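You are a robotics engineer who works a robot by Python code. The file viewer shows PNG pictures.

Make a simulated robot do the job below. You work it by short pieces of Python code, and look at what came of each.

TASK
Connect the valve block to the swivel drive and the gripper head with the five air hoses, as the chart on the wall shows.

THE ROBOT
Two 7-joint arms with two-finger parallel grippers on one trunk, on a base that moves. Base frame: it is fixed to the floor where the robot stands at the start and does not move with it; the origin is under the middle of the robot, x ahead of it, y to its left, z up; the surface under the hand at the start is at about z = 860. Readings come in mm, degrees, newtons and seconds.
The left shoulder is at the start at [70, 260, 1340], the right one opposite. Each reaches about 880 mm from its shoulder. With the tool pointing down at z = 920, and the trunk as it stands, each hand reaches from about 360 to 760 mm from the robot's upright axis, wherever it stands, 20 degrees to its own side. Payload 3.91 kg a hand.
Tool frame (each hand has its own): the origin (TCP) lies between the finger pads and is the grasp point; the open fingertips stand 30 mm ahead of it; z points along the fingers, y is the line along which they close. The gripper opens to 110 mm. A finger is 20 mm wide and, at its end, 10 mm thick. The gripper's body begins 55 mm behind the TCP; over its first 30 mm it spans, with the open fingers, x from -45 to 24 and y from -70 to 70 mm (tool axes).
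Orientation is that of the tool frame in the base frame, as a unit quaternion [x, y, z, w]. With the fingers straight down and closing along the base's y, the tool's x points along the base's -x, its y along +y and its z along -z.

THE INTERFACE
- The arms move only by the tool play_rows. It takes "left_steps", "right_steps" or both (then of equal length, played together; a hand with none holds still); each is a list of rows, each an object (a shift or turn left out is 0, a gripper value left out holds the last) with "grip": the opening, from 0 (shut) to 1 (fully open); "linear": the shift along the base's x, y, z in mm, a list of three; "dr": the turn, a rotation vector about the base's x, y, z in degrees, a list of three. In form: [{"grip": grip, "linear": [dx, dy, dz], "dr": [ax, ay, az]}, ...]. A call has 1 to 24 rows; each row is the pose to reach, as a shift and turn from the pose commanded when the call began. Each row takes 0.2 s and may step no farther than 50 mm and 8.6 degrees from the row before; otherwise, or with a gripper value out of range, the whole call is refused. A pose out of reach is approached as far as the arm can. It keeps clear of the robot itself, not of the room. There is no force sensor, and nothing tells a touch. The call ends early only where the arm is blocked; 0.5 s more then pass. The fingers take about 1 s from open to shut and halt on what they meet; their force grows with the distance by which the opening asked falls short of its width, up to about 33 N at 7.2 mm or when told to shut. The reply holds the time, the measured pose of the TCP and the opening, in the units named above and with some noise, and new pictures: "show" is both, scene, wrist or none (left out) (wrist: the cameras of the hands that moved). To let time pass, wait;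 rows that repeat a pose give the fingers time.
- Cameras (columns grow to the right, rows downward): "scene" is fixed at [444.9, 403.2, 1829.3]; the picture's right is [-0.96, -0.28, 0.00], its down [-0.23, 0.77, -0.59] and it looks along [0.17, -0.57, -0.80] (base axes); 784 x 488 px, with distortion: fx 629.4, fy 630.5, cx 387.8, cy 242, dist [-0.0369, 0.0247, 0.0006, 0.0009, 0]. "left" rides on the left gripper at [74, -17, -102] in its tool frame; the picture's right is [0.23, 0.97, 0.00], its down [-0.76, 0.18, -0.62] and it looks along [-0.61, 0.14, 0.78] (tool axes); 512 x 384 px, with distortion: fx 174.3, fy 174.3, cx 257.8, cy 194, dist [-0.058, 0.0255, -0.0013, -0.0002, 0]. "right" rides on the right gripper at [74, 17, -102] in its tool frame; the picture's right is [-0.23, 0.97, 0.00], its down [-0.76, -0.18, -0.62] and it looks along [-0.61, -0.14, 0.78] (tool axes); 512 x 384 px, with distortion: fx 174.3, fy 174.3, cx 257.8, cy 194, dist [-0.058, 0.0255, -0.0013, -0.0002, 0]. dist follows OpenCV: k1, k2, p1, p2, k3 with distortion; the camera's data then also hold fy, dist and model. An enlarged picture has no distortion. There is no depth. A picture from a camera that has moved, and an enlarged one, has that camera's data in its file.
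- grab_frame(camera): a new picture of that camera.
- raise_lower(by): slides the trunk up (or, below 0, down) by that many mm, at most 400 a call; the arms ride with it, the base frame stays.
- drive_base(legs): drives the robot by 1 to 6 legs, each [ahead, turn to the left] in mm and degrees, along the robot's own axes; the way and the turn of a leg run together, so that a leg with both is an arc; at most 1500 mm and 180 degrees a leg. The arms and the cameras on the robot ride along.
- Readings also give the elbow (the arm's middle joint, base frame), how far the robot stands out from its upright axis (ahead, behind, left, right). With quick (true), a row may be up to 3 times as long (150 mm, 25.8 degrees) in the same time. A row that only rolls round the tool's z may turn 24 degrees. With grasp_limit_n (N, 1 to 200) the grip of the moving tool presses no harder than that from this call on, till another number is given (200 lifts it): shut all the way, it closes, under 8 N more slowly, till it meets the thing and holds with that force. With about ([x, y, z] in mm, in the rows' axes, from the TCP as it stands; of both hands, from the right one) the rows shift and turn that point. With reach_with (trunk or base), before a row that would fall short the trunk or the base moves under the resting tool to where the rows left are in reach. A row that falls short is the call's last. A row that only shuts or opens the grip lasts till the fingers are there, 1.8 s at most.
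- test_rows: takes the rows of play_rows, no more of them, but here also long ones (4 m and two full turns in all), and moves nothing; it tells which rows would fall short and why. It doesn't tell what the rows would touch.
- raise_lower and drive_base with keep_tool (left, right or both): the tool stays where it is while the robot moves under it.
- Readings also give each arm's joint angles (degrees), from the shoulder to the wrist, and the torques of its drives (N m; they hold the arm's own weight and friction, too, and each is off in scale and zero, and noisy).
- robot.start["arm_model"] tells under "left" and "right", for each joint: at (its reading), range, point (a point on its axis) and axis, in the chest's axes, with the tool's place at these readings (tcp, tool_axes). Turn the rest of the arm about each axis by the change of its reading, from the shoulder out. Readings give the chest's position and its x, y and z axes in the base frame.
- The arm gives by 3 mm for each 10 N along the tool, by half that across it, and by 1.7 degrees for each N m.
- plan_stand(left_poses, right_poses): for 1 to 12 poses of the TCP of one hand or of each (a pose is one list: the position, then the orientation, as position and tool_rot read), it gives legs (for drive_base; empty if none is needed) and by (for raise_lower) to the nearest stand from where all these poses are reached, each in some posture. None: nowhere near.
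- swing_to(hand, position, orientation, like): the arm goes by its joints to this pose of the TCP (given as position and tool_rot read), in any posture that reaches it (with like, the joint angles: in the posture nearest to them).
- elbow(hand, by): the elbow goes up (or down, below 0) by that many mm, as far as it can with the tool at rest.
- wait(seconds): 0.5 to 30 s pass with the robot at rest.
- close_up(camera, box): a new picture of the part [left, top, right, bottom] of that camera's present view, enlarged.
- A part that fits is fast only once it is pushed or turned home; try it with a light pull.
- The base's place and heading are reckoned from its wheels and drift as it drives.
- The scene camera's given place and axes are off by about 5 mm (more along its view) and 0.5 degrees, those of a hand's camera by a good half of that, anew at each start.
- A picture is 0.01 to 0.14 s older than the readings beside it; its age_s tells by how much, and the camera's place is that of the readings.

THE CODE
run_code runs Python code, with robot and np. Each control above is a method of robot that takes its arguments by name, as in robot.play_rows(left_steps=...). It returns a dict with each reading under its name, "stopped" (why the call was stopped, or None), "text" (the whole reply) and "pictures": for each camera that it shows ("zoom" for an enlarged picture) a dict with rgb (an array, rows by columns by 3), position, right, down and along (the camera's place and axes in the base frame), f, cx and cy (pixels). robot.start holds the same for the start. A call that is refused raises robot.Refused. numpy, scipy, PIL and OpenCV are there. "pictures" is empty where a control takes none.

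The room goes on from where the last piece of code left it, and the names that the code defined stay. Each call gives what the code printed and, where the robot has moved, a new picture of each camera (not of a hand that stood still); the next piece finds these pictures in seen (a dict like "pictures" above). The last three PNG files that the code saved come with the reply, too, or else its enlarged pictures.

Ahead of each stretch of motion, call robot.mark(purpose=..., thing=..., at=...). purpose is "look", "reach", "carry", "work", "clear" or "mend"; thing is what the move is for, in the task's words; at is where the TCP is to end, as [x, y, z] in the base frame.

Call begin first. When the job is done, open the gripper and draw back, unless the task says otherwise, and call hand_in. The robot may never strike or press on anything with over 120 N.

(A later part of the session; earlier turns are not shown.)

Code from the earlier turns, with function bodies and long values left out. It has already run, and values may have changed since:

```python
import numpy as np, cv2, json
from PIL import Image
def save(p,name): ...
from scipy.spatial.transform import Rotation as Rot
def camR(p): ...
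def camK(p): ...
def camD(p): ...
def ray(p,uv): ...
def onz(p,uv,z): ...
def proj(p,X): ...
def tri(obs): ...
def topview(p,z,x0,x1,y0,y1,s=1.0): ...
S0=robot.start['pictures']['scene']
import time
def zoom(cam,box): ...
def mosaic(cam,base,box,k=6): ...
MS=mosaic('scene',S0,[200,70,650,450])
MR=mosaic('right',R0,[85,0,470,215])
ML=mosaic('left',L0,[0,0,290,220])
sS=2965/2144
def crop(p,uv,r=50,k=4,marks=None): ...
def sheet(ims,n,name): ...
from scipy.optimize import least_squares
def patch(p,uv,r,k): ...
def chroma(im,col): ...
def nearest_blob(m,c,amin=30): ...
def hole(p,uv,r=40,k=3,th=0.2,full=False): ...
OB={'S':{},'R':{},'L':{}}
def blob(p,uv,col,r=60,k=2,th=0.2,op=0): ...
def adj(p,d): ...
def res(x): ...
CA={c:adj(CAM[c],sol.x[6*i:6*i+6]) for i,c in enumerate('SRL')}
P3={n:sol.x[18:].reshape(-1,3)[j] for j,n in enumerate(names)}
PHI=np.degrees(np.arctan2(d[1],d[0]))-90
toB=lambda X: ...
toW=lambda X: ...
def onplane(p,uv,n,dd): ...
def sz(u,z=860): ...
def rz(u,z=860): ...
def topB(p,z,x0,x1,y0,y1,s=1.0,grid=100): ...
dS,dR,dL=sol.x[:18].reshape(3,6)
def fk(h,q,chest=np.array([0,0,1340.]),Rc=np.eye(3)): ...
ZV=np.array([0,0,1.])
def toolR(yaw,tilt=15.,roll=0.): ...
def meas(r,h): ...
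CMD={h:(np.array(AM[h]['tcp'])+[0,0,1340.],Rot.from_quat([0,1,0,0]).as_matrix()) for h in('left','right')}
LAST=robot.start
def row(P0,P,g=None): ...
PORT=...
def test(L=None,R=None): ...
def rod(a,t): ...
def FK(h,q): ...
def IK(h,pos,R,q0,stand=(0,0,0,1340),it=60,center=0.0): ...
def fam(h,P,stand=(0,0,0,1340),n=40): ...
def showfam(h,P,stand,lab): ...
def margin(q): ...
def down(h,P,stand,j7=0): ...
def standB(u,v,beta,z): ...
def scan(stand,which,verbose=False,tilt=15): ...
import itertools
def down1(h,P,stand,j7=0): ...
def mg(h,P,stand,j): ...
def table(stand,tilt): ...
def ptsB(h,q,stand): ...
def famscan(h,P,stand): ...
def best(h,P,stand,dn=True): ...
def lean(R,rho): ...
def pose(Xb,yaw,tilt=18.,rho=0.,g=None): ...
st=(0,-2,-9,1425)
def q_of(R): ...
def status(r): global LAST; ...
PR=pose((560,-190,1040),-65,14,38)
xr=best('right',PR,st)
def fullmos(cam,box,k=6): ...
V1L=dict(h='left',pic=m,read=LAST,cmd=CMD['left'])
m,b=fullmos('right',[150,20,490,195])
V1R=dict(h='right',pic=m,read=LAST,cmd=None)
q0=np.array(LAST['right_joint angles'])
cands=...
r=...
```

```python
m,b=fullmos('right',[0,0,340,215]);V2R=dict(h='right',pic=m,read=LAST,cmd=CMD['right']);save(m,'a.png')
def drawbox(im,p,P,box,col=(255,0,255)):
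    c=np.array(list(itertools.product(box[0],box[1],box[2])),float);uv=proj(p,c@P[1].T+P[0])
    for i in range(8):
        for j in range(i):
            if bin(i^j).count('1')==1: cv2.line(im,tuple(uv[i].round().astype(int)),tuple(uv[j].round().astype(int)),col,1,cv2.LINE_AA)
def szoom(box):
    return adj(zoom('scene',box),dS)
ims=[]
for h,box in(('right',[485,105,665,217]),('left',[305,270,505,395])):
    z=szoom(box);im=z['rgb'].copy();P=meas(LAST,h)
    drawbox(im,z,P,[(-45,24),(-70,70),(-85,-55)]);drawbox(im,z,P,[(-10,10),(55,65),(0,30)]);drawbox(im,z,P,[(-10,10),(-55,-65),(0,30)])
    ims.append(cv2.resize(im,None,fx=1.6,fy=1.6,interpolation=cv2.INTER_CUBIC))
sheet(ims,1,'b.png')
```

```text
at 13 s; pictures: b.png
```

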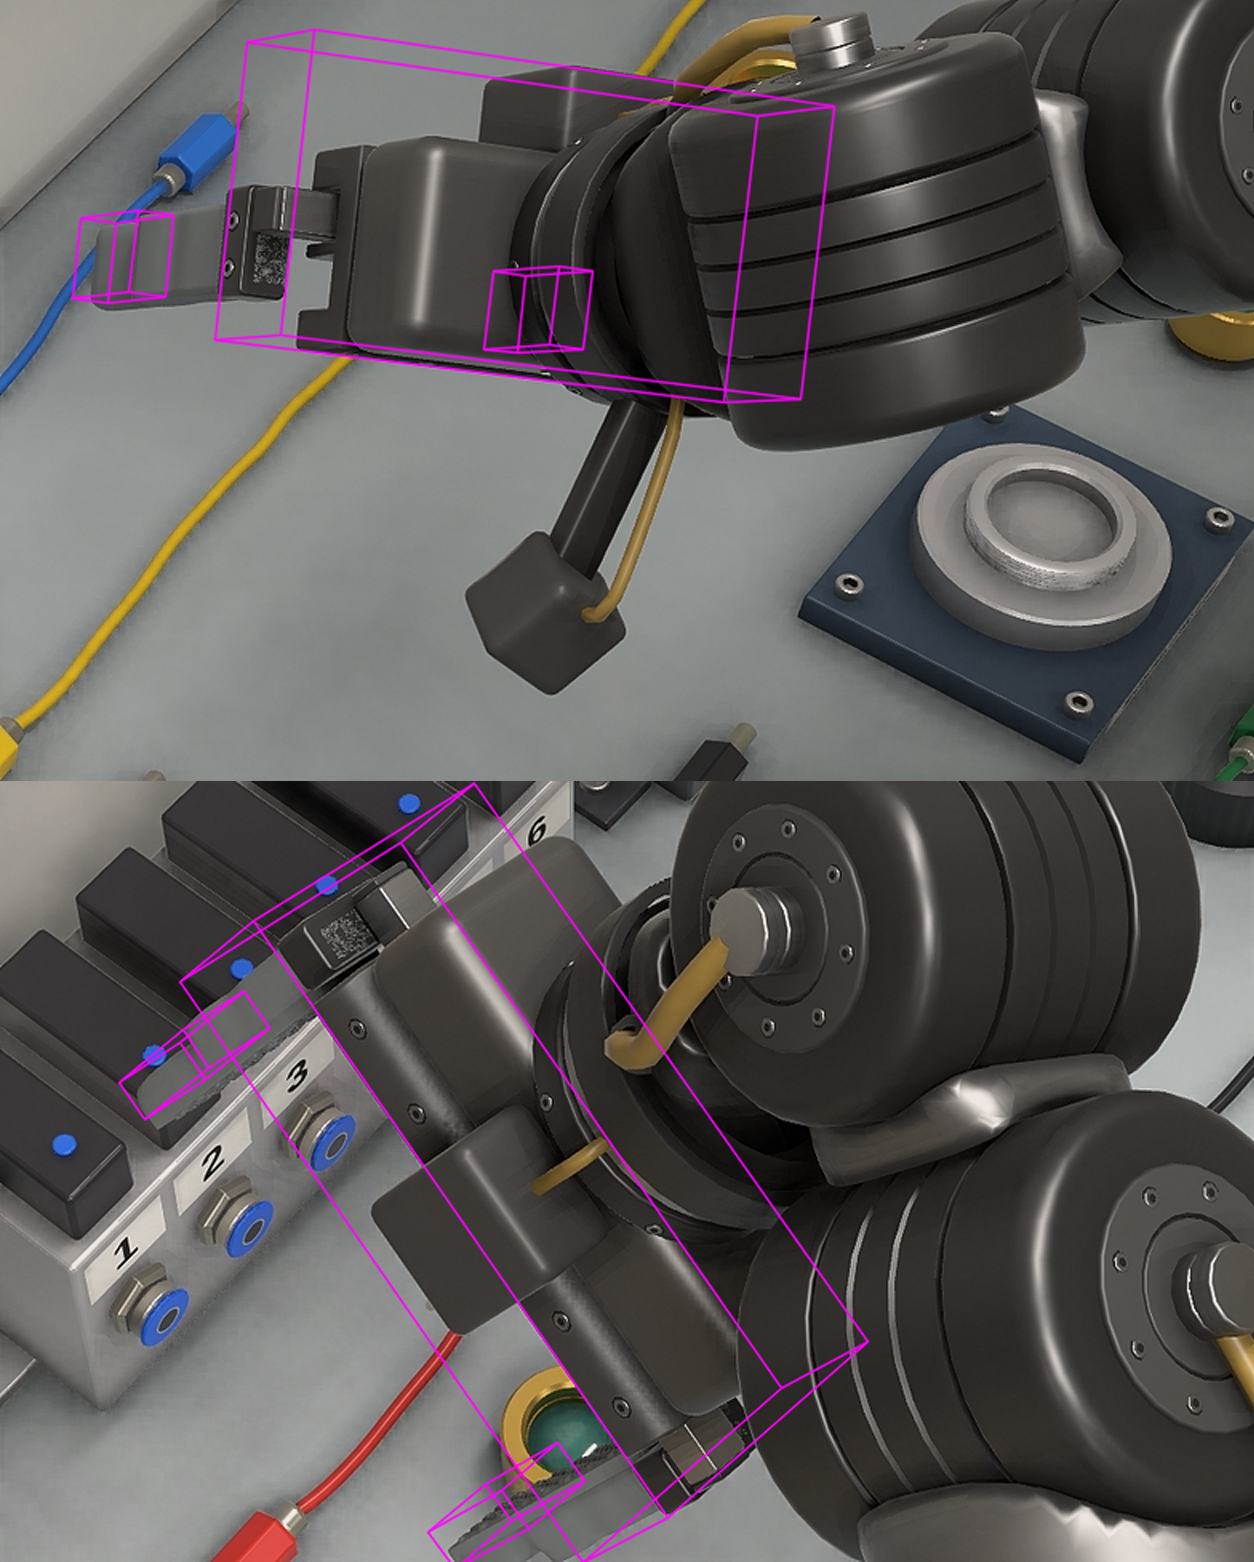

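```python
def pj(p,X):
    c=(np.asarray(X)-p['position'])@p['R'];return c[...,:2]/c[...,2:]*p['f']+[p['cx'],p['cy']]
def prep(p):
    q=dict(p);q['R']=camR(p);q['position']=np.array(p['position'],float)
    q['img']=cv2.GaussianBlur(p['rgb'].astype(np.float32),(0,0),0.8);return q
def plugR(yaw,pitch=0,roll=0):
    """columns: axis (to the stem), left, up; bench yaw"""
    return Rot.from_euler('ZYX',[yaw+PHI,-pitch,roll],degrees=True).as_matrix()
DIM=np.array([13.,7.5,8.5,14.,3.,7.,4.5]) # half length, half flat, half corner, stem len, stem r, ferrule len, ferrule r
def plugpts(c,R,D,cam,spec=None):
    """silhouette sample points (3D) with outward directions; spec fixes the sample layout"""
    a,w,hc,ls,rs,lf,rf=D;o=R.T@(cam-c)
    hx=np.array([[0,hc],[w,hc/2],[w,-hc/2],[0,-hc],[-w,-hc/2],[-w,hc/2]])
    if spec is None:
        spec=[];mid=(hx+np.roll(hx,-1,0))/2
        vis=[(o[1:]-m)@m>0 for m in mid]
        for i in range(6):
            if vis[i]!=vis[i-1]: spec+=[('L',i,t) for t in np.linspace(-.85,.85,12)]
            for e in(1,-1):
                if vis[i]!=(o[0]*e>a): spec+=[('E',i,e,t) for t in(.15,.3,.5,.7,.85)]
        for s in(1,-1):
            spec+=[('S',s,t) for t in np.linspace(.1,.85,10)]+[('F',s,t) for t in(.3,.5,.7)]
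        spec+=[('T',t) for t in np.linspace(-.8,.8,7)]
    P=[];T=[];C=[];phi=np.arctan2(o[2],o[1]);dist=np.hypot(o[1],o[2])
    for s in spec:
        if s[0]=='L': P.append([s[2]*a,*hx[s[1]]]);T.append([1,0,0]);C.append([s[2]*a,0,0])
        elif s[0]=='E':
            p,q=hx[s[1]],hx[(s[1]+1)%6];P.append([s[2]*a,*(p+(q-p)*s[3])]);T.append([0,*(q-p)]);C.append([0,0,0])
        elif s[0] in'SF':
            r=rs if s[0]=='S' else rf;an=phi+s[1]*np.arccos(r/dist);x=a+ls*s[2] if s[0]=='S' else -a-lf*s[2]
            P.append([x,r*np.cos(an),r*np.sin(an)]);T.append([1,0,0]);C.append([x,0,0])
        else:
            an=phi+(np.pi if o[0]>a+ls else 0)+s[1];r=rs-0.4
            P.append([a+ls,r*np.cos(an),r*np.sin(an)]);T.append([0,-np.sin(an),np.cos(an)]);C.append([a,0,0])
    P,T,C=[np.array(x,float) for x in(P,T,C)];T/=np.linalg.norm(T,axis=1)[:,None]
    return c+P@R.T,T@R.T,c+C@R.T,spec,P,o
def hidden(P,o,D,spec):
    a,w,hc,ls,rs,lf,rf=D;d=o-P;d/=np.linalg.norm(d,axis=1)[:,None];hid=np.zeros(len(P),bool)
    ts=np.r_[np.arange(-30,-1,.5),np.arange(1.5,30,.5)]
    for i,s in enumerate(spec):
        Q=P[i]+ts[:,None]*d[i];r=np.hypot(Q[:,1],Q[:,2])
        inhex=(abs(Q[:,0])<a+.8)&(r<hc+.5);inst=(Q[:,0]>a)&(Q[:,0]<a+ls)&(r<rs+.8);inf=(Q[:,0]<-a)&(((Q[:,0]>-a-lf)&(r<rf+.8))|(r<3))
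        hid[i]=(inst|inf).any() if s[0] in'LE' else inhex.any()
    return hid
def samp(img,uv): return cv2.remap(img,uv[...,0].astype(np.float32),uv[...,1].astype(np.float32),cv2.INTER_LINEAR,borderValue=(np.nan,)*3)
def edges(p,c,R,D,col,rng_,occ=None):
    X,T,C,spec,P,o=plugpts(c,R,D,p['position']);hid=hidden(P,o,D,spec)
    if occ is not None: hid|=occ(X)
    uv=pj(p,X);t=pj(p,X+.1*T)-uv;t/=np.linalg.norm(t,axis=1)[:,None];n=np.c_[-t[:,1],t[:,0]];n*=np.sign(((uv-pj(p,C))*n).sum(1))[:,None]
    ks=np.arange(-rng_,rng_+.01,.25)
    prof=sum(samp(p['img'],uv[:,None]+ks[None,:,None]*n[:,None]+j*t[:,None]) for j in(-1,0,1))/3
    keep=[];tg=[]
    for i,s in enumerate(spec):
        if hid[i] or np.isnan(prof[i]).any(): continue
        if s[0] in'LE':
            f=-prof[i].mean(1)/255 if col=='black' else chroma(prof[i],col)
            g=-(f[4:]-f[:-4]);thr=0.012
        else:
            g=np.linalg.norm(prof[i][4:]-prof[i][:-4],axis=1)/255;thr=0.025
        g=g*np.exp(-.5*(ks[2:-2]/rng_)**2);j=g.argmax()
        if g[j]<thr or j<2 or j>len(g)-3: continue
        ww=np.clip(g[max(0,j-5):j+6]-0.6*g[j],0,None);k=(ks[2:-2][max(0,j-5):j+6]*ww).sum()/ww.sum()
        keep.append(i);tg.append(uv[i]+k*n[i])
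    return [spec[i] for i in keep],np.array(tg).reshape(-1,2),n[keep]
def eres(p,c,R,D,E):
    if not len(E[0]): return np.zeros(0)
    X=plugpts(c,R,D,p['position'],E[0])[0];return ((pj(p,X)-E[1])*E[2]).sum(1)*np.array([1 if s[0] in'LE' else .6 for s in E[0]])
def drawplug(p,c,R,D,E=None,size=400):
    X=plugpts(c,R,D,p['position'])[0];uv=pj(p,X);cc=(uv.max(0)+uv.min(0))/2;r=(uv.max(0)-uv.min(0)).max()*.62;k=size/2/r
    M=np.array([[k,0,-(cc[0]-r)*k],[0,k,-(cc[1]-r)*k]]);im=cv2.warpAffine(p['rgb'],M,(size,size),flags=cv2.INTER_CUBIC)
    for pts,cl in((uv,(255,0,255)),(E[1] if E else[],(0,255,255))):
        for m in pts:
            q=(m-cc+r)*k;cv2.circle(im,(int(q[0]*16),int(q[1]*16)),20,cl,-1,cv2.LINE_AA,4)
    return im
CP={c:prep(CA[c]) for c in CA}
nm=['redL','redR','greenL','yellowL','blackL','blackR'];colof=lambda n:n[:-1]
x=np.r_[DIM,np.concatenate([np.r_[P3[n],90 if n[-1]=='L' else -90,0,0] for n in nm])]
for rg in(7,4,3):
    ES={(i,c):edges(CP[c],x[7+6*i:10+6*i],plugR(*x[10+6*i:13+6*i]),x[:7],colof(n),rg) for i,n in enumerate(nm) for c in CP}
    f=lambda x:np.concatenate([eres(CP[c],x[7+6*i:10+6*i],plugR(*x[10+6*i:13+6*i]),x[:7],E) for (i,c),E in ES.items()]+[(x[5:6]-7)])
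    s=least_squares(f,x,loss='cauchy',f_scale=.6,max_nfev=15);x=s.x
print(x[:7],np.median(abs(s.fun)))
for i,n in enumerate(nm): print(n,toB(x[7+6*i:10+6*i]),x[10+6*i:13+6*i])
sheet([drawplug(CP[c],x[7+6*i:10+6*i],plugR(*x[10+6*i:13+6*i]),x[:7],ES[i,c]) for i in(0,2,4) for c in CP],3,'a.png')
xfit=x.copy()
```

```text
[12.59  6.56  7.65 14.23  1.27  7.    4.38] 0.29832293237544455
redL [581.03 278.79 864.94] [89.99 -0.22  1.92]
redR [ 580.34 -176.47  866.78] [-91.06   0.6    0.16]
greenL [354.72  32.97 869.86] [88.67 -3.34 -4.16]
yellowL [ 623.31 -172.51  865.79] [89.33 -3.6   1.94]
blackL [453.57 157.29 865.61] [91.04  2.27  0.85]
blackR [ 458.64 -298.03  868.54] [-88.99  -2.59  -1.03]
at 13 s; pictures: a.png
```

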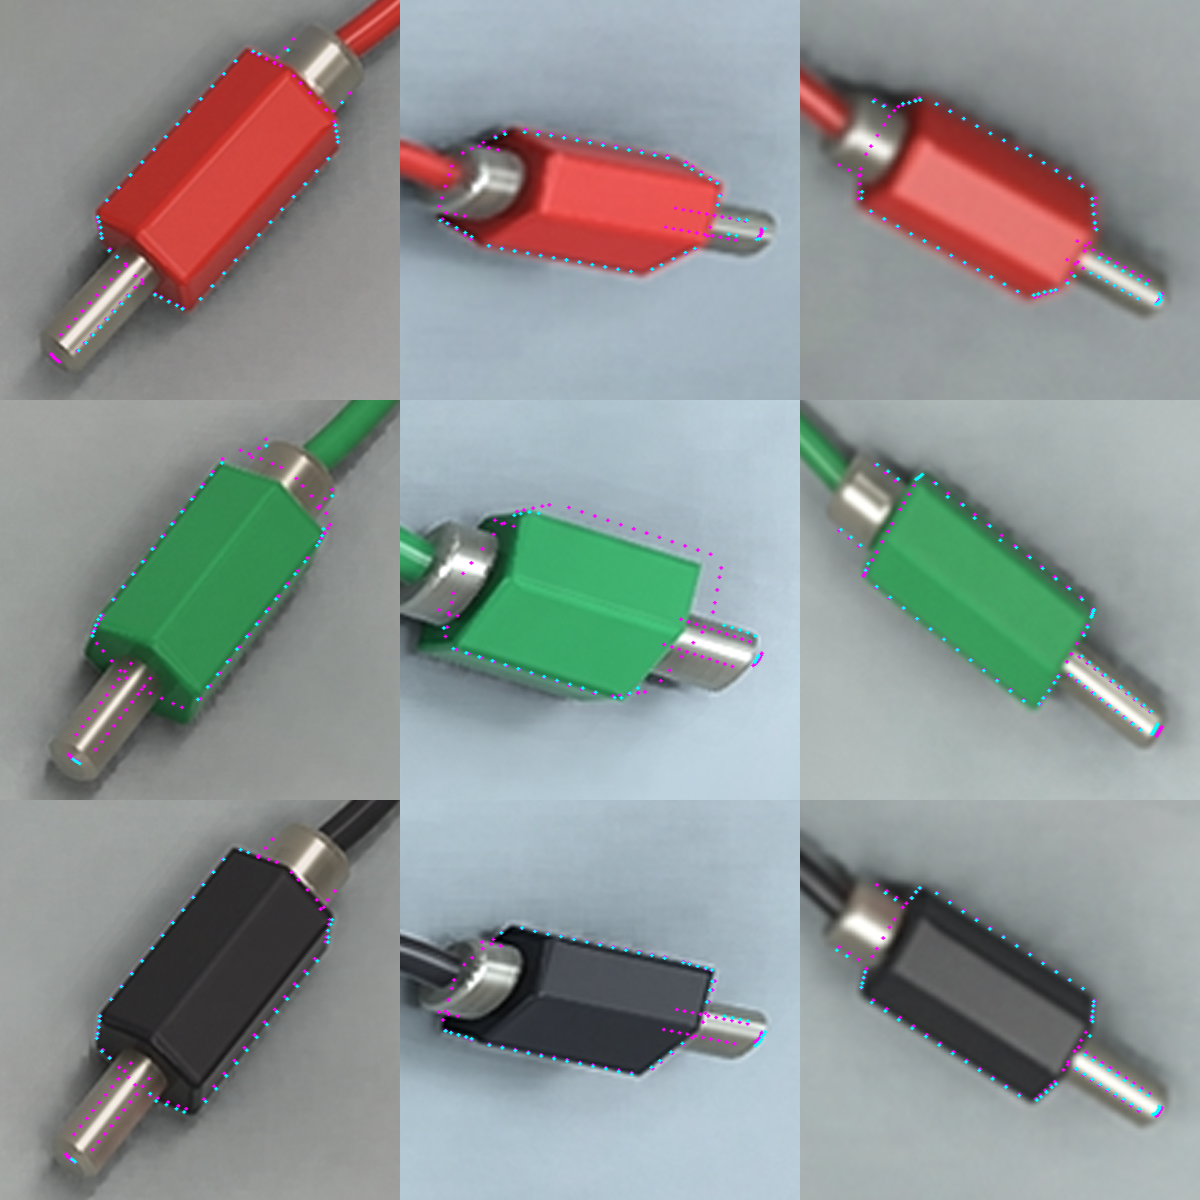

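```python
def feat(im,col):
    R,G,B=im[...,0],im[...,1],im[...,2]
    return {'blue':(B-R),'red':(R-G),'green':(G-(R+B)/2),'yellow':((R+G)/2-B),'black':-(R+G+B)/3}[col]/255
def edges(p,c,R,D,col,rng_,occ=None,kinds='LESTF'):
    X,T,C,spec,P,o=plugpts(c,R,D,p['position']);hid=hidden(P,o,D,spec)
    if occ is not None: hid|=occ(X)
    uv=pj(p,X);t=pj(p,X+.1*T)-uv;t/=np.linalg.norm(t,axis=1)[:,None];n=np.c_[-t[:,1],t[:,0]];n*=np.sign(((uv-pj(p,C))*n).sum(1))[:,None]
    ks=np.arange(-rng_,rng_+.01,.25);ppm=p['f']/((c-p['position'])@p['R'][:,2])
    prof=sum(samp(p['img'],uv[:,None]+ks[None,:,None]*n[:,None]+j*t[:,None]) for j in(-1,0,1))/3
    keep=[];tg=[]
    for i,s in enumerate(spec):
        if s[0] not in kinds or hid[i] or np.isnan(prof[i]).any(): continue
        if s[0] in'LE':
            f=feat(prof[i],col);g=-(f[4:]-f[:-4]);thr=0.01
        else:
            g=np.linalg.norm(prof[i][4:]-prof[i][:-4],axis=1)/255;thr=0.02;g[ks[2:-2]<-1.0*ppm]=0
        g=g*np.exp(-.5*(ks[2:-2]/rng_)**2);j=g.argmax()
        if g[j]<thr or j<2 or j>len(g)-3 or g[j-1]==0: continue
        ww=np.clip(g[max(0,j-5):j+6]-0.6*g[j],0,None);k=(ks[2:-2][max(0,j-5):j+6]*ww).sum()/ww.sum()
        keep.append(i);tg.append(uv[i]+k*n[i])
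    return [spec[i] for i in keep],np.array(tg).reshape(-1,2),n[keep]
DIM=np.array([12.7,6.8,7.8,15.,3.,7.,4.4])
x=np.r_[DIM,np.concatenate([np.r_[P3[n]-[0,0,1],90 if n[-1]=='L' else -90,0,0] for n in nm])]
for rg,kinds in((8,'LE'),(5,'LEST'),(3,'LEST')):
    ES={(i,c):edges(CP[c],x[7+6*i:10+6*i],plugR(*x[10+6*i:13+6*i]),x[:7],colof(n),rg,kinds=kinds) for i,n in enumerate(nm) for c in CP}
    f=lambda x:np.concatenate([eres(CP[c],x[7+6*i:10+6*i],plugR(*x[10+6*i:13+6*i]),x[:7],E) for (i,c),E in ES.items()]+[(x[3:7]-DIM[3:7])*[.5,10,1,1]])
    s=least_squares(f,x,loss='cauchy',f_scale=.6,max_nfev=15);x=s.x
print(x[:7],np.median(abs(s.fun)))
for i,n in enumerate(nm): print(n,toB(x[7+6*i:10+6*i]),x[10+6*i:13+6*i])
sheet([drawplug(CP[c],x[7+6*i:10+6*i],plugR(*x[10+6*i:13+6*i]),x[:7],ES[i,c]) for i in(0,2,4) for c in CP],3,'a.png')
xfit=x.copy()
```

```text
[12.68  6.58  7.76 14.43  3.    7.    4.4 ] 0.2439927051651577
redL [581.03 278.72 865.07] [89.71 -0.74  1.5 ]
redR [ 580.25 -176.09  867.15] [-89.38  -2.7   -1.94]
greenL [355.18  32.85 866.07] [88.79 -2.4  -3.  ]
yellowL [ 623.19 -172.38  866.18] [90.56  0.99  1.18]
blackL [453.58 157.37 865.42] [90.69 -1.7   0.77]
blackR [ 458.63 -298.04  868.67] [-89.84   0.96  -0.31]
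at 13 s; pictures: a.png
```

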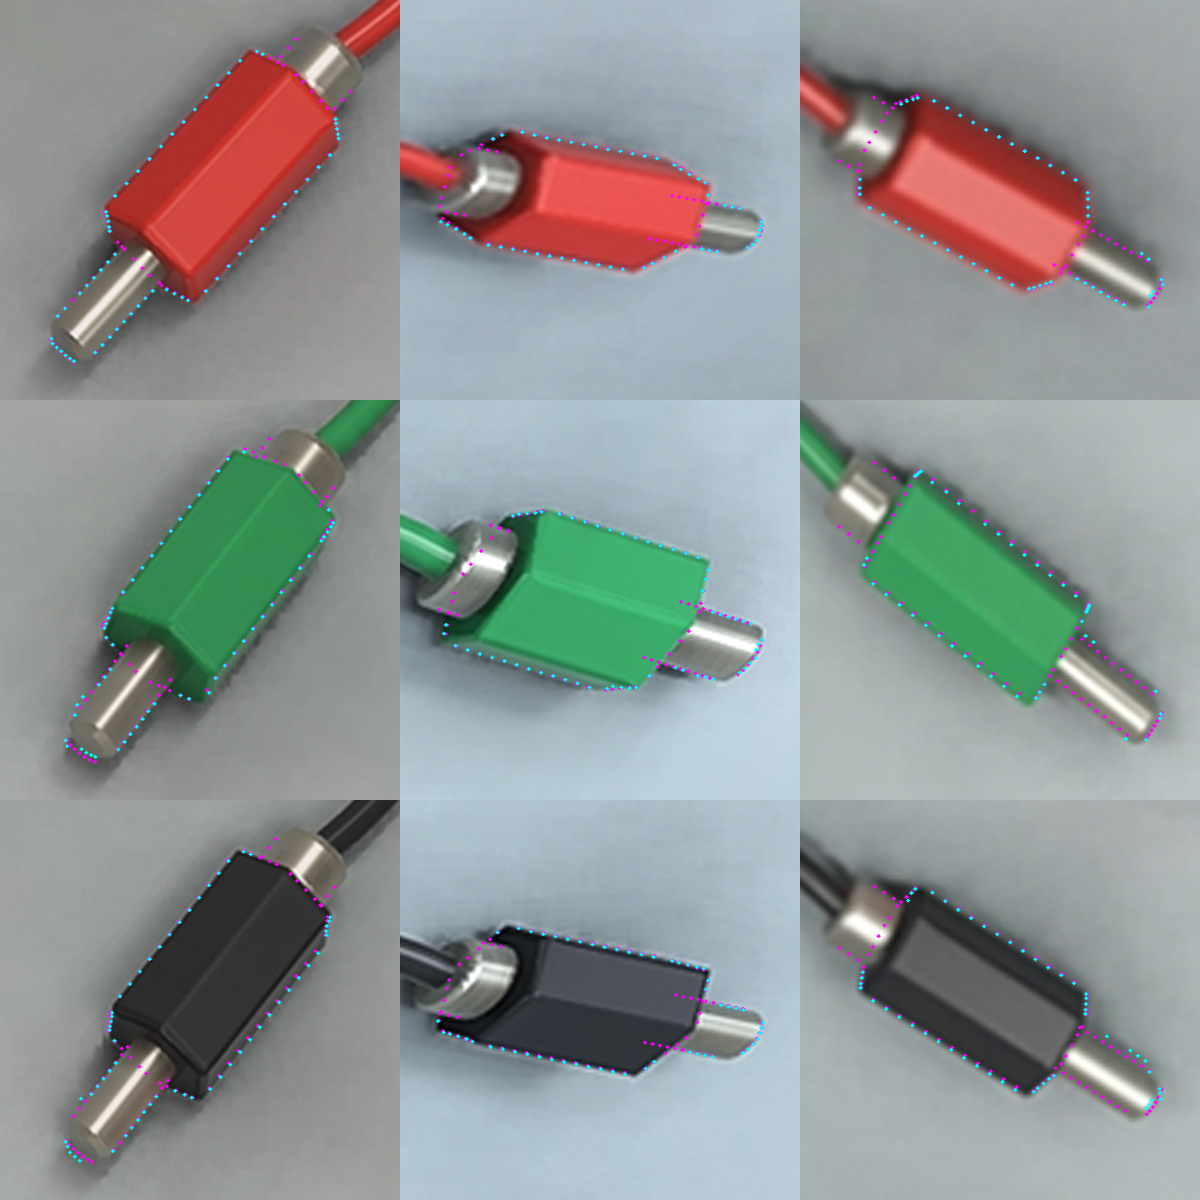

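```python
DIM=np.array([12.68,6.58,7.76,14.4,2.9,7.,4.4])
def nrm(M):
    U,_,V=np.linalg.svd(M);return U@V
HE0={'left':(np.array([74,-17,-102.]),nrm(np.array([[.2279,.9737,0],[-.7615,.1785,-.623],[-.607,.1415,.782]]).T)),
     'right':(np.array([74,17,-102.]),nrm(np.array([[-.2279,.9737,0],[-.7615,-.1785,-.623],[-.607,-.1415,.782]]).T))}
V0L=dict(h='left',pic=ML,read=robot.start,stand=0);V0R=dict(h='right',pic=MR,read=robot.start,stand=0);VS=dict(h='scene',pic=MS)
for V in(V1L,V1R,V2R): V['stand']=1
VIEWS=[VS,V0L,V0R,V1L,V1R,V2R]
PAR={'S':dS.copy(),'he_left':np.zeros(6),'he_right':np.zeros(6),'st0':np.zeros(3),'st1':np.zeros(3),
     'port':np.array([904.,33.1,349.4,40.2,-51.8,44.05]),'dot':np.array([657.1,964.2]),'cup':np.array([666.3,990.4,-96.8,30.1]),'zp':np.array([866.6])}
for n,uv in dict(redL=(581,278.7),redR=(580.2,-176.2),greenL=(355.2,32.9),yellowL=(623.2,-172.4),blackL=(453.6,157.4),blackR=(458.6,-298),blueR=(712.6,-431.5),yellowR=(625,-629),greenR=(352,-423)).items(): PAR[n]=np.array([*uv,90. if n[-1]=='L' else -90.])
UP=628.7
def point(n,P=None):
    P=P or PAR;z,pv,vB,ps,vb,pg=P['port']
    if n[0]=='v': b=[UP,152.3+(4-int(n[1]))*pv,z]
    elif n[0]=='d': b=[P['dot'][0],152.3+(4-int(n[1]))*pv,P['dot'][1]]
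    elif n[0]=='k': b=[P['cup'][0],P['cup'][2]+(4-int(n[1]))*P['cup'][3],P['cup'][1]]
    else: b=[UP,{'A':vB+ps,'B':vB,'VAC':vb+pg,'BLOW':vb,'LIFT':vb-pg}[n],z]
    return toW(b)
def rv(d): return Rot.from_rotvec(np.radians(d)).as_matrix()
def standT(s): return np.array([s[0],s[1],0]),rod(ZV,np.radians(s[2]))
def tcp_rig(V,P=None):
    P=P or PAR;p,R=V['tcp'];t,Rz=standT(P['st%d'%V['stand']]);d=P.get('n%d'%V['id'],np.zeros(6));return Rz@p+t+d[:3],rv(d[3:])@Rz@R
def campose(V,P=None):
    P=P or PAR
    if V['h']=='scene': return np.array(S0['position'])+P['S'][:3],rv(P['S'][3:])@camR(S0)
    p,R=tcp_rig(V,P);e=P['he_'+V['h']];t,Rc=HE0[V['h']];return p+R@(t+e[:3]),R@rv(e[3:])@Rc
def cam(V,P=None):
    c=V['c'];c['position'],c['R']=campose(V,P);c['right'],c['down'],c['along']=c['R'].T;return c
def initview(V):
    V['id']=initview.n;initview.n+=1;V['c']=prep(V['pic']);V['pts']={};V['E']={}
    if V['h']!='scene': V['tcp']=meas(V['read'],V['h']);PAR['n%d'%V['id']]=np.zeros(6)
    return V
initview.n=0
for V in VIEWS: initview(V)
for V,c in((VS,'S'),(V0L,'L'),(V0R,'R')):
    for n,o in OB[c].items():
        if o is not None and(n in PORT or n in('k2','k3','k4','d1')): V['pts'][n]=o
def plugpose(n,P=None):
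    P=P or PAR;return toW([P[n][0],P[n][1],P['zp'][0]]),plugR(P[n][2])
def overlay(V,name,scale=1,plugs=None):
    c=cam(V);im=c['rgb'].copy()
    for n in list(PORT)+['d%d'%i for i in range(1,7)]:
        X=point(n)
        if (X-c['position'])@c['R'][:,2]>20: cv2.circle(im,tuple(pj(c,X).round().astype(int).tolist()),3,(255,0,255),-1)
    for n,o in V['pts'].items(): cv2.circle(im,tuple(np.round(o).astype(int).tolist()),7,(0,255,255),1)
    for n in(plugs if plugs is not None else[k for k in PAR if k[-1] in'LR' and len(k)>3]):
        X,R=plugpose(n)
        if (X-c['position'])@c['R'][:,2]>20:
            for u in pj(c,plugpts(X,R,DIM,c['position'])[0]): cv2.circle(im,tuple(u.round().astype(int).tolist()),1,(255,0,255),-1)
    Image.fromarray(cv2.resize(im,None,fx=scale,fy=scale,interpolation=cv2.INTER_AREA)).save(name)
overlay(V1L,'a.png',.8);overlay(V1R,'b.png',.8);overlay(V2R,'c.png',.7)
```

```text
at 13 s; pictures: a.png, b.png, c.png
```

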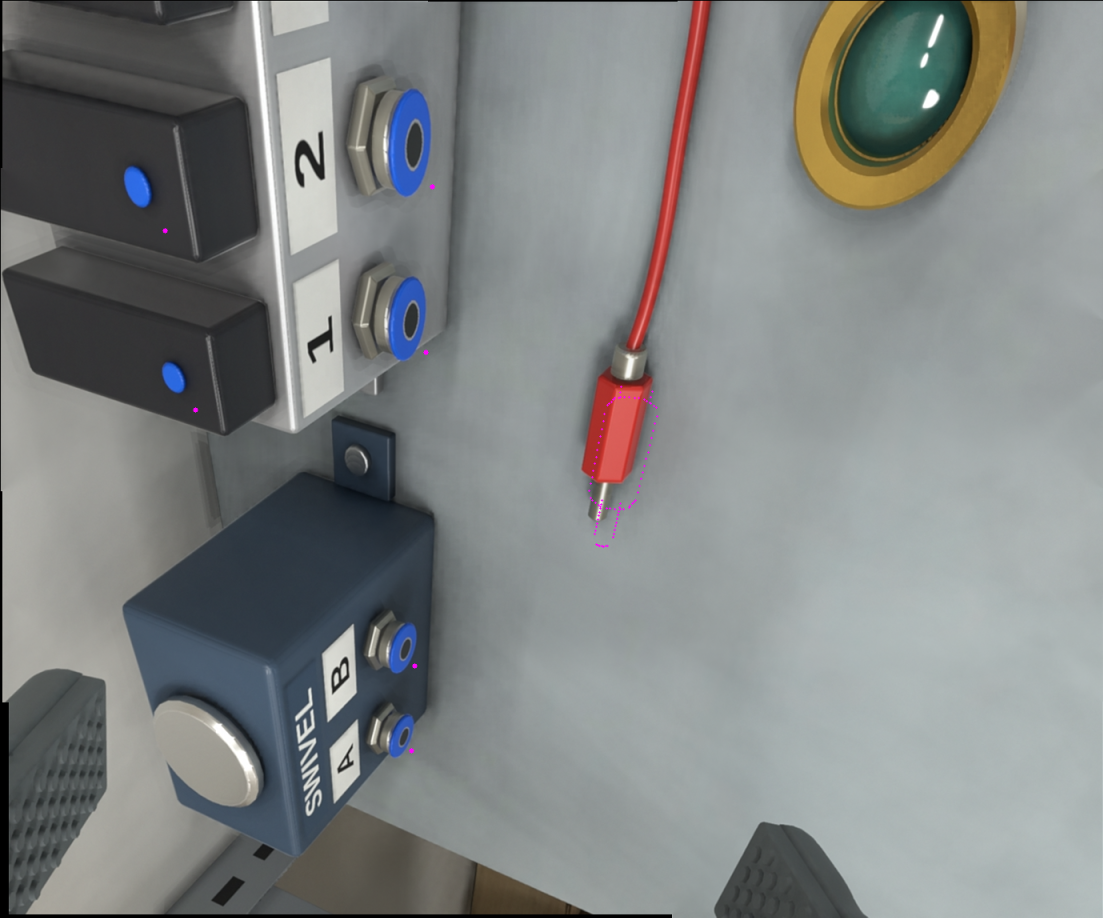

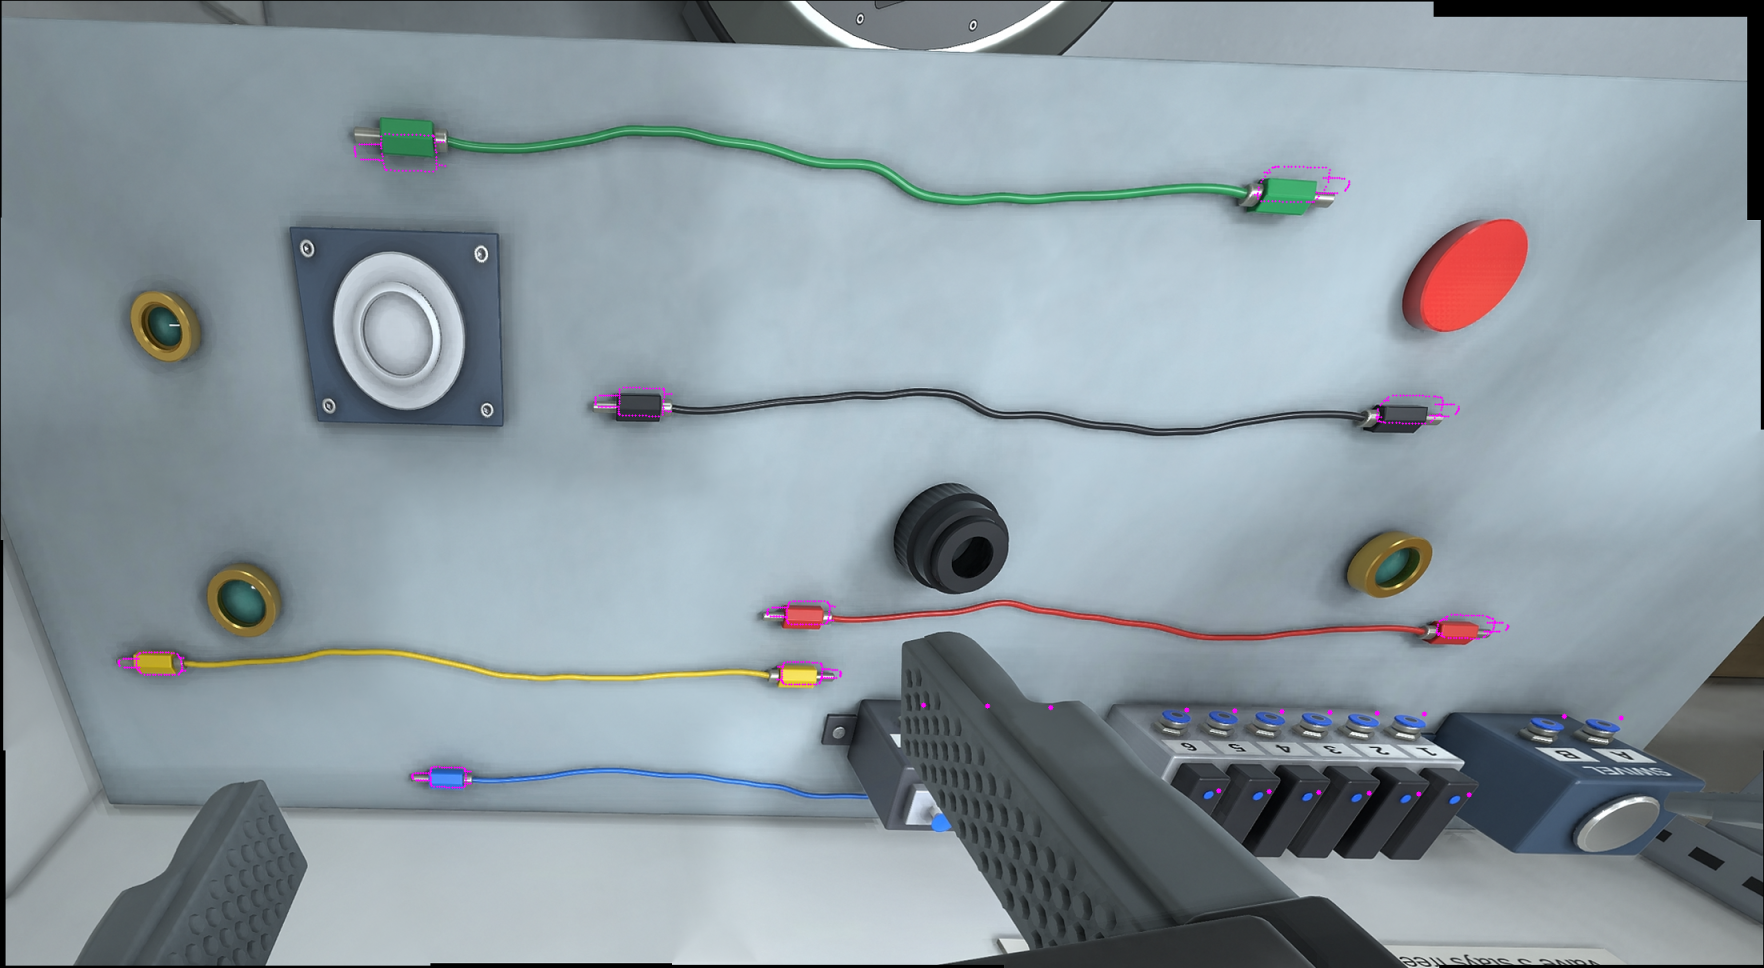

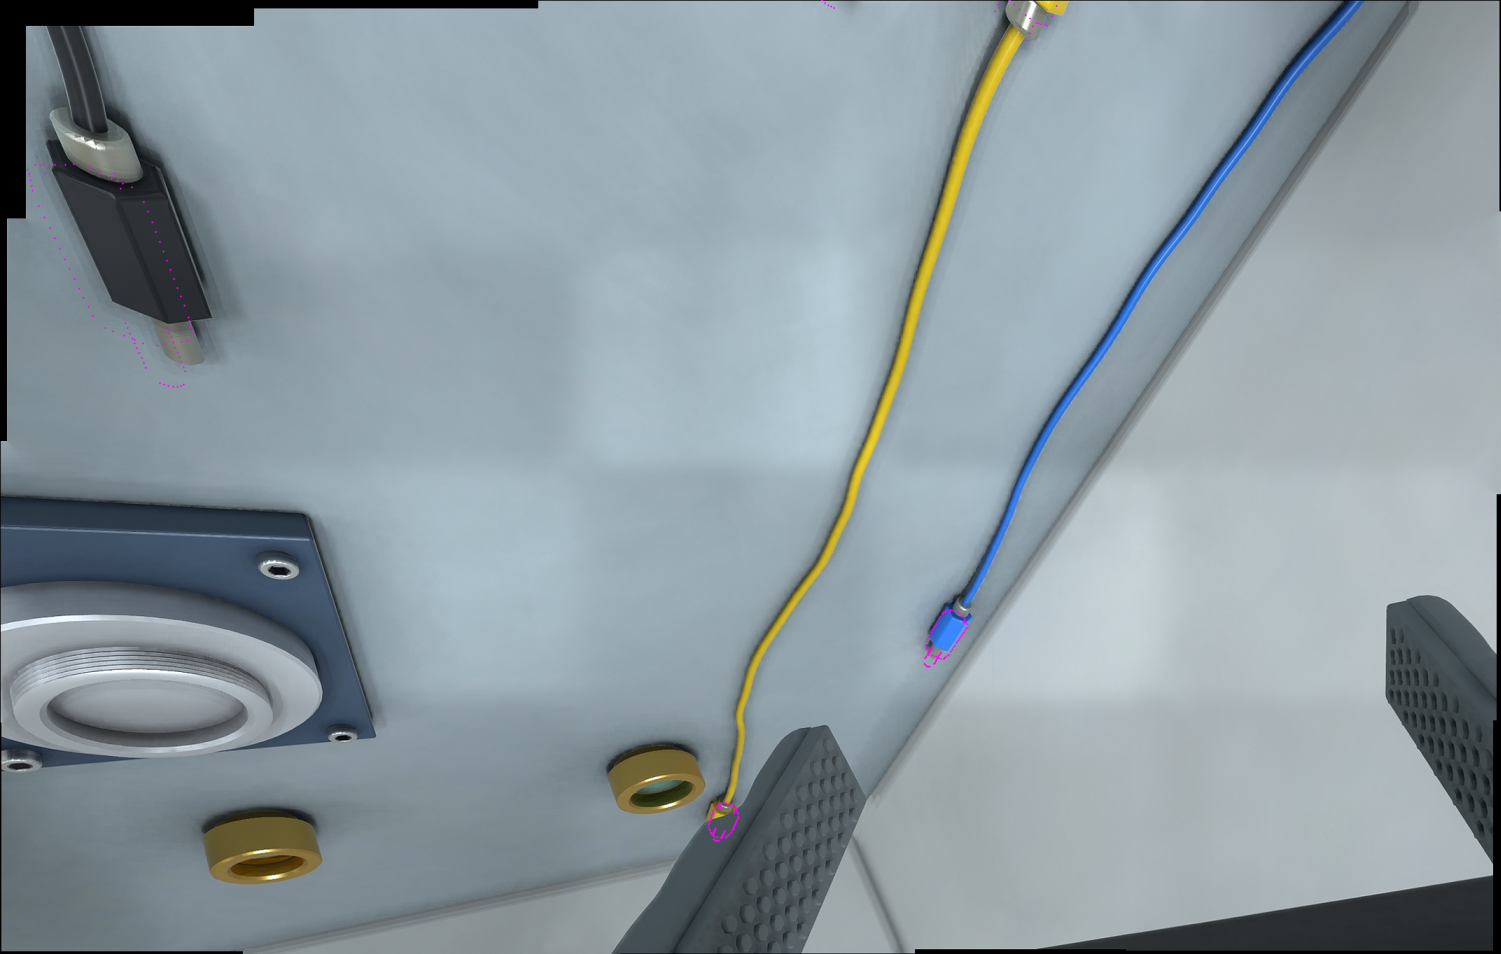

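```python
for n,u in dict(v2=(518,181),v1=(514,400),B=(507,811),A=(505,921)).items(): V1L['pts'][n]=hole(V1L['pic'],u,80,2)
for n,u in dict(d2=(172,233),d1=(217,471)).items(): V1L['pts'][n]=blob(V1L['pic'],u,'blue',50)
for n,u in dict(v6=(1176,716),v5=(1223,717),v4=(1270,718),v3=(1317,719),v2=(1364,720),v1=(1410,721),B=(1547,724),A=(1603,725)).items():
    o=hole(V1R['pic'],np.array(u)/.8,26,4,0.17)
    if o is not None: V1R['pts'][n]=o
for n,u in dict(d6=(1209,795),d5=(1258,796),d4=(1307,797),d3=(1356,798),d2=(1406,799),d1=(1455,800)).items(): V1R['pts'][n]=blob(V1R['pic'],np.array(u)/.8,'blue',15,4)
for n,u in dict(d2=(657,1103),d3=(717,1043),d4=(776,985),d5=(834,928),d6=(889,873)).items(): VS['pts'][n]=blob(MS,np.array(u)*sS,'blue',25,3)
print(V1L['pts'],V1R['pts'].keys())
V1L['cen']={'redL':np.array((772,535.))}
V1R['cen']={n:np.array(u)/.8 for n,u in dict(greenR=(407,137),greenL=(1285,196),blackR=(640,407),blackL=(1402,419),redR=(804,617),redL=(1456,632),yellowR=(158,662),yellowL=(799,676),blueR=(447,778)).items()}
V2R['cen']={n:np.array(u)/.7 for n,u in dict(blackR=(130,235),blueR=(949,628)).items()}
VS['cen']={n:OB['S'][n] for n in OB['S'] if n in PAR};V0L['cen']={n:OB['L'][n] for n in OB['L'] if n in PAR};V0R['cen']={n:OB['R'][n] for n in OB['R'] if n in PAR};V0R['cen']['yellowR']=np.array((260,732.))
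SIG={'S':[5,5,5,.5,.5,.5],'he':[2.5,2.5,2.5,.3,.3,.3],'st':[8,8,1.],'n':[.4,.4,.4,.12,.12,.12]}
PRI={'S':np.zeros(6)}
EXTRA=[]
def BA(keys=None,views=None,cen=False,nfev=15):
    views=views or VIEWS;keys=keys or list(PAR);sz=np.cumsum([0]+[len(PAR[k]) for k in keys])
    def unpack(x):
        P=dict(PAR);P.update({k:x[sz[i]:sz[i+1]] for i,k in enumerate(keys)});return P
    def f(x,det=False):
        P=unpack(x);r=[];info=[]
        for k in keys:
            s=SIG.get('n' if k[0]=='n' else k[:2] if k[:2] in('he','st') else k)
            if s is not None: r.append(P[k]/s)
        for V in views:
            c=cam(V,P);rr=[]
            if V['pts']: rr.append(((pj(c,np.array([point(n,P) for n in V['pts']]))-np.array(list(V['pts'].values())))/V.get('sp',.4)).ravel())
            if cen: rr+=[(pj(c,plugpose(n,P)[0])-o)/2 for n,o in V.get('cen',{}).items()]
            for n,(Pl,tg,nn) in V['E'].items():
                X,R=plugpose(n,P);rr.append(((pj(c,X+Pl@R.T)-tg)*nn).sum(1)/1.5)
            if rr: r+=rr;info.append((V['id'],V['h'],[round(float(np.sqrt((a**2).mean())),2) for a in rr]))
        r+=[e(P) for e in EXTRA]
        if cen: r+=[np.array([abs(P[k][2])-90]) for k in keys if k[-1] in'LR' and len(k)>3]
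        return info if det else np.concatenate(r)
    s=least_squares(f,np.concatenate([PAR[k] for k in keys]),loss='soft_l1',f_scale=2,max_nfev=nfev,x_scale='jac')
    PAR.update(unpack(s.x));BA.info=f(s.x,True);BA.sd=np.sqrt(np.diag(np.linalg.pinv(s.jac.T@s.jac)));BA.sd={k:BA.sd[sz[i]:sz[i+1]] for i,k in enumerate(keys)}
def getE(V,n,rg,kinds='LE',occ=None):
    c=cam(V);X,R=plugpose(n);E=edges(c,X,R,DIM,n[:-1],rg,occ,kinds)
    if len(E[0])>5: V['E'][n]=(plugpts(X,R,DIM,c['position'],E[0])[4],E[1],E[2])
t=time.time();BA(cen=True);print(time.time()-t,BA.info)
for rg in(5,3):
    for V in VIEWS:
        for n in V['cen']: getE(V,n,rg)
    BA();print(BA.info)
for k in PAR: print(k,PAR[k],BA.sd[k])
```

```text
{'v2': array([517.45, 180.74]), 'v1': array([513.61, 400.09]), 'B': array([506.57, 810.97]), 'A': array([504.62, 920.89]), 'd2': array([172.32, 232.86]), 'd1': array([217.26, 471.19])} dict_keys(['v6', 'v5', 'v4', 'v3', 'v2', 'v1', 'B', 'A', 'd6', 'd5', 'd4', 'd3', 'd2', 'd1'])
4.414229393005371 [(0, 'scene', [0.36, 1.01, 0.38, 0.29, 1.33, 0.26, 0.19, 0.11]), (1, 'left', [0.3, 0.38, 0.51, 1.08, 1.22, 0.44, 0.6]), (2, 'right', [0.25, 0.63, 0.32, 0.29, 1.44, 0.58, 0.46, 0.18, 0.29]), (3, 'left', [1.4, 1.34]), (4, 'right', [0.51, 0.02, 0.27, 0.32, 1.02, 0.62, 0.62, 0.29, 0.51, 0.41]), (5, 'right', [0.8, 0.14])]
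[(0, 'scene', [0.3, 0.19, 0.28, 1.2, 0.87, 0.54, 0.2, 0.52]), (1, 'left', [0.24, 0.18, 0.28, 0.4, 0.67, 1.01, 0.21]), (2, 'right', [0.42, 0.46, 0.4, 0.92, 0.43, 1.02, 0.14, 0.11, 0.13]), (3, 'left', [0.44, 0.3]), (4, 'right', [0.16, 0.15, 0.38, 0.24, 0.63, 0.6, 0.38, 0.11, 0.36, 0.13]), (5, 'right', [1.41, 0.19])]
[(0, 'scene', [0.25, 0.15, 0.16, 0.36, 0.29, 0.51, 0.18, 0.16]), (1, 'left', [0.23, 0.15, 0.21, 0.16, 0.2, 0.54, 0.19]), (2, 'right', [0.31, 0.16, 0.36, 0.27, 0.3, 0.72, 0.14, 0.13, 0.13]), (3, 'left', [0.41, 0.2]), (4, 'right', [0.2, 0.15, 0.21, 0.19, 0.27, 0.17, 0.13, 0.11, 0.19, 0.09]), (5, 'right', [0.76, 0.15])]
S [ 0.93 -2.38 -5.06 -0.33 -0.91  0.18] [1.09 0.78 1.16 0.03 0.06 0.02]
he_left [-5.46  1.52  4.41 -0.1   0.06  0.3 ] [0.85 0.78 1.26 0.1  0.1  0.11]
he_right [-1.96 -0.73  1.25 -0.2  -0.03 -0.22] [0.73 0.81 1.12 0.09 0.09 0.11]
st0 [-3.    0.69  0.13] [0.96 1.05 0.11]
st1 [-3.43  1.71 -0.02] [0.78 0.79 0.09]
port [902.81  33.03 349.12  40.01 -51.42  44.02] [1.42 0.05 0.27 0.12 0.27 0.1 ]
dot [656.96 962.85] [0.09 1.37]
cup [666.06 988.75 -96.46  30.03] [0.14 1.36 0.35 0.09]
zp [864.47] [1.46]
redL [581.02 278.58  89.95] [0.11 0.19 0.34]
redR [ 580.74 -175.82  -90.12] [0.13 0.44 0.49]
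greenL [355.75  33.46  89.19] [0.36 0.2  0.28]
yellowL [ 623.28 -171.8    89.92] [0.13 0.42 0.53]
blackL [453.99 157.6   90.68] [0.23 0.13 0.34]
blackR [ 459.25 -296.75  -89.27] [0.25 0.58 0.31]
blueR [ 712.91 -428.64  -90.51] [0.23 0.75 0.55]
yellowR [ 623.34 -626.34  -89.88] [0.23 1.01 0.72]
greenR [ 344.51 -421.15  -91.62] [0.4  0.77 0.61]
n1 [-0.1  -0.2   0.35  0.   -0.03  0.02] [0.4  0.41 0.41 0.1  0.1  0.1 ]
n2 [ 0.1   0.2   0.59  0.04 -0.09 -0.1 ] [0.4  0.41 0.34 0.08 0.08 0.11]
n3 [ 0.13  0.36 -0.41  0.01  0.04 -0.07] [0.4  0.45 0.42 0.1  0.1  0.11]
n4 [-0.13  0.06 -0.09  0.07 -0.04  0.13] [0.4  0.38 0.33 0.08 0.08 0.1 ]
n5 [-0.01 -0.43 -0.33  0.08  0.13 -0.01] [0.39 0.45 0.41 0.11 0.12 0.1 ]
at 13 s; pictures: none, as the robot has not moved
```

```python
def toolcam(h,pic,P=None):
    P=P or PAR;e=P['he_'+h];t,Rc=HE0[h];q=dict(pic);q['position']=t+e[:3];q['R']=rv(e[3:])@Rc;return q
ims=[]
for h,pic in(('left',V1L['pic']),('right',V2R['pic'])):
    c=toolcam(h,pic);c0=toolcam(h,pic,{'he_'+h:np.zeros(6)})
    for s in(-1,1):
        X=np.array([[x,s*55,z] for x in(-10,10) for z in(30,25,20,10)],float);uv=pj(c,X);u0=pj(c0,X);cc=uv.mean(0).round()
        im=crop(pic,cc,130,2.5,uv)
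        for m in u0:
            q=(m-cc+130)*2.5;cv2.circle(im,(int(q[0]),int(q[1])),2,(0,255,255),-1)
        ims.append(im);print(h,s,cc-130)
sheet(ims,2,'a.png')
```

```text
left -1 [-32. 834.]
left 1 [794. 998.]
right -1 [1068. 1007.]
right 1 [1866.  847.]
at 13 s; pictures: a.png
```

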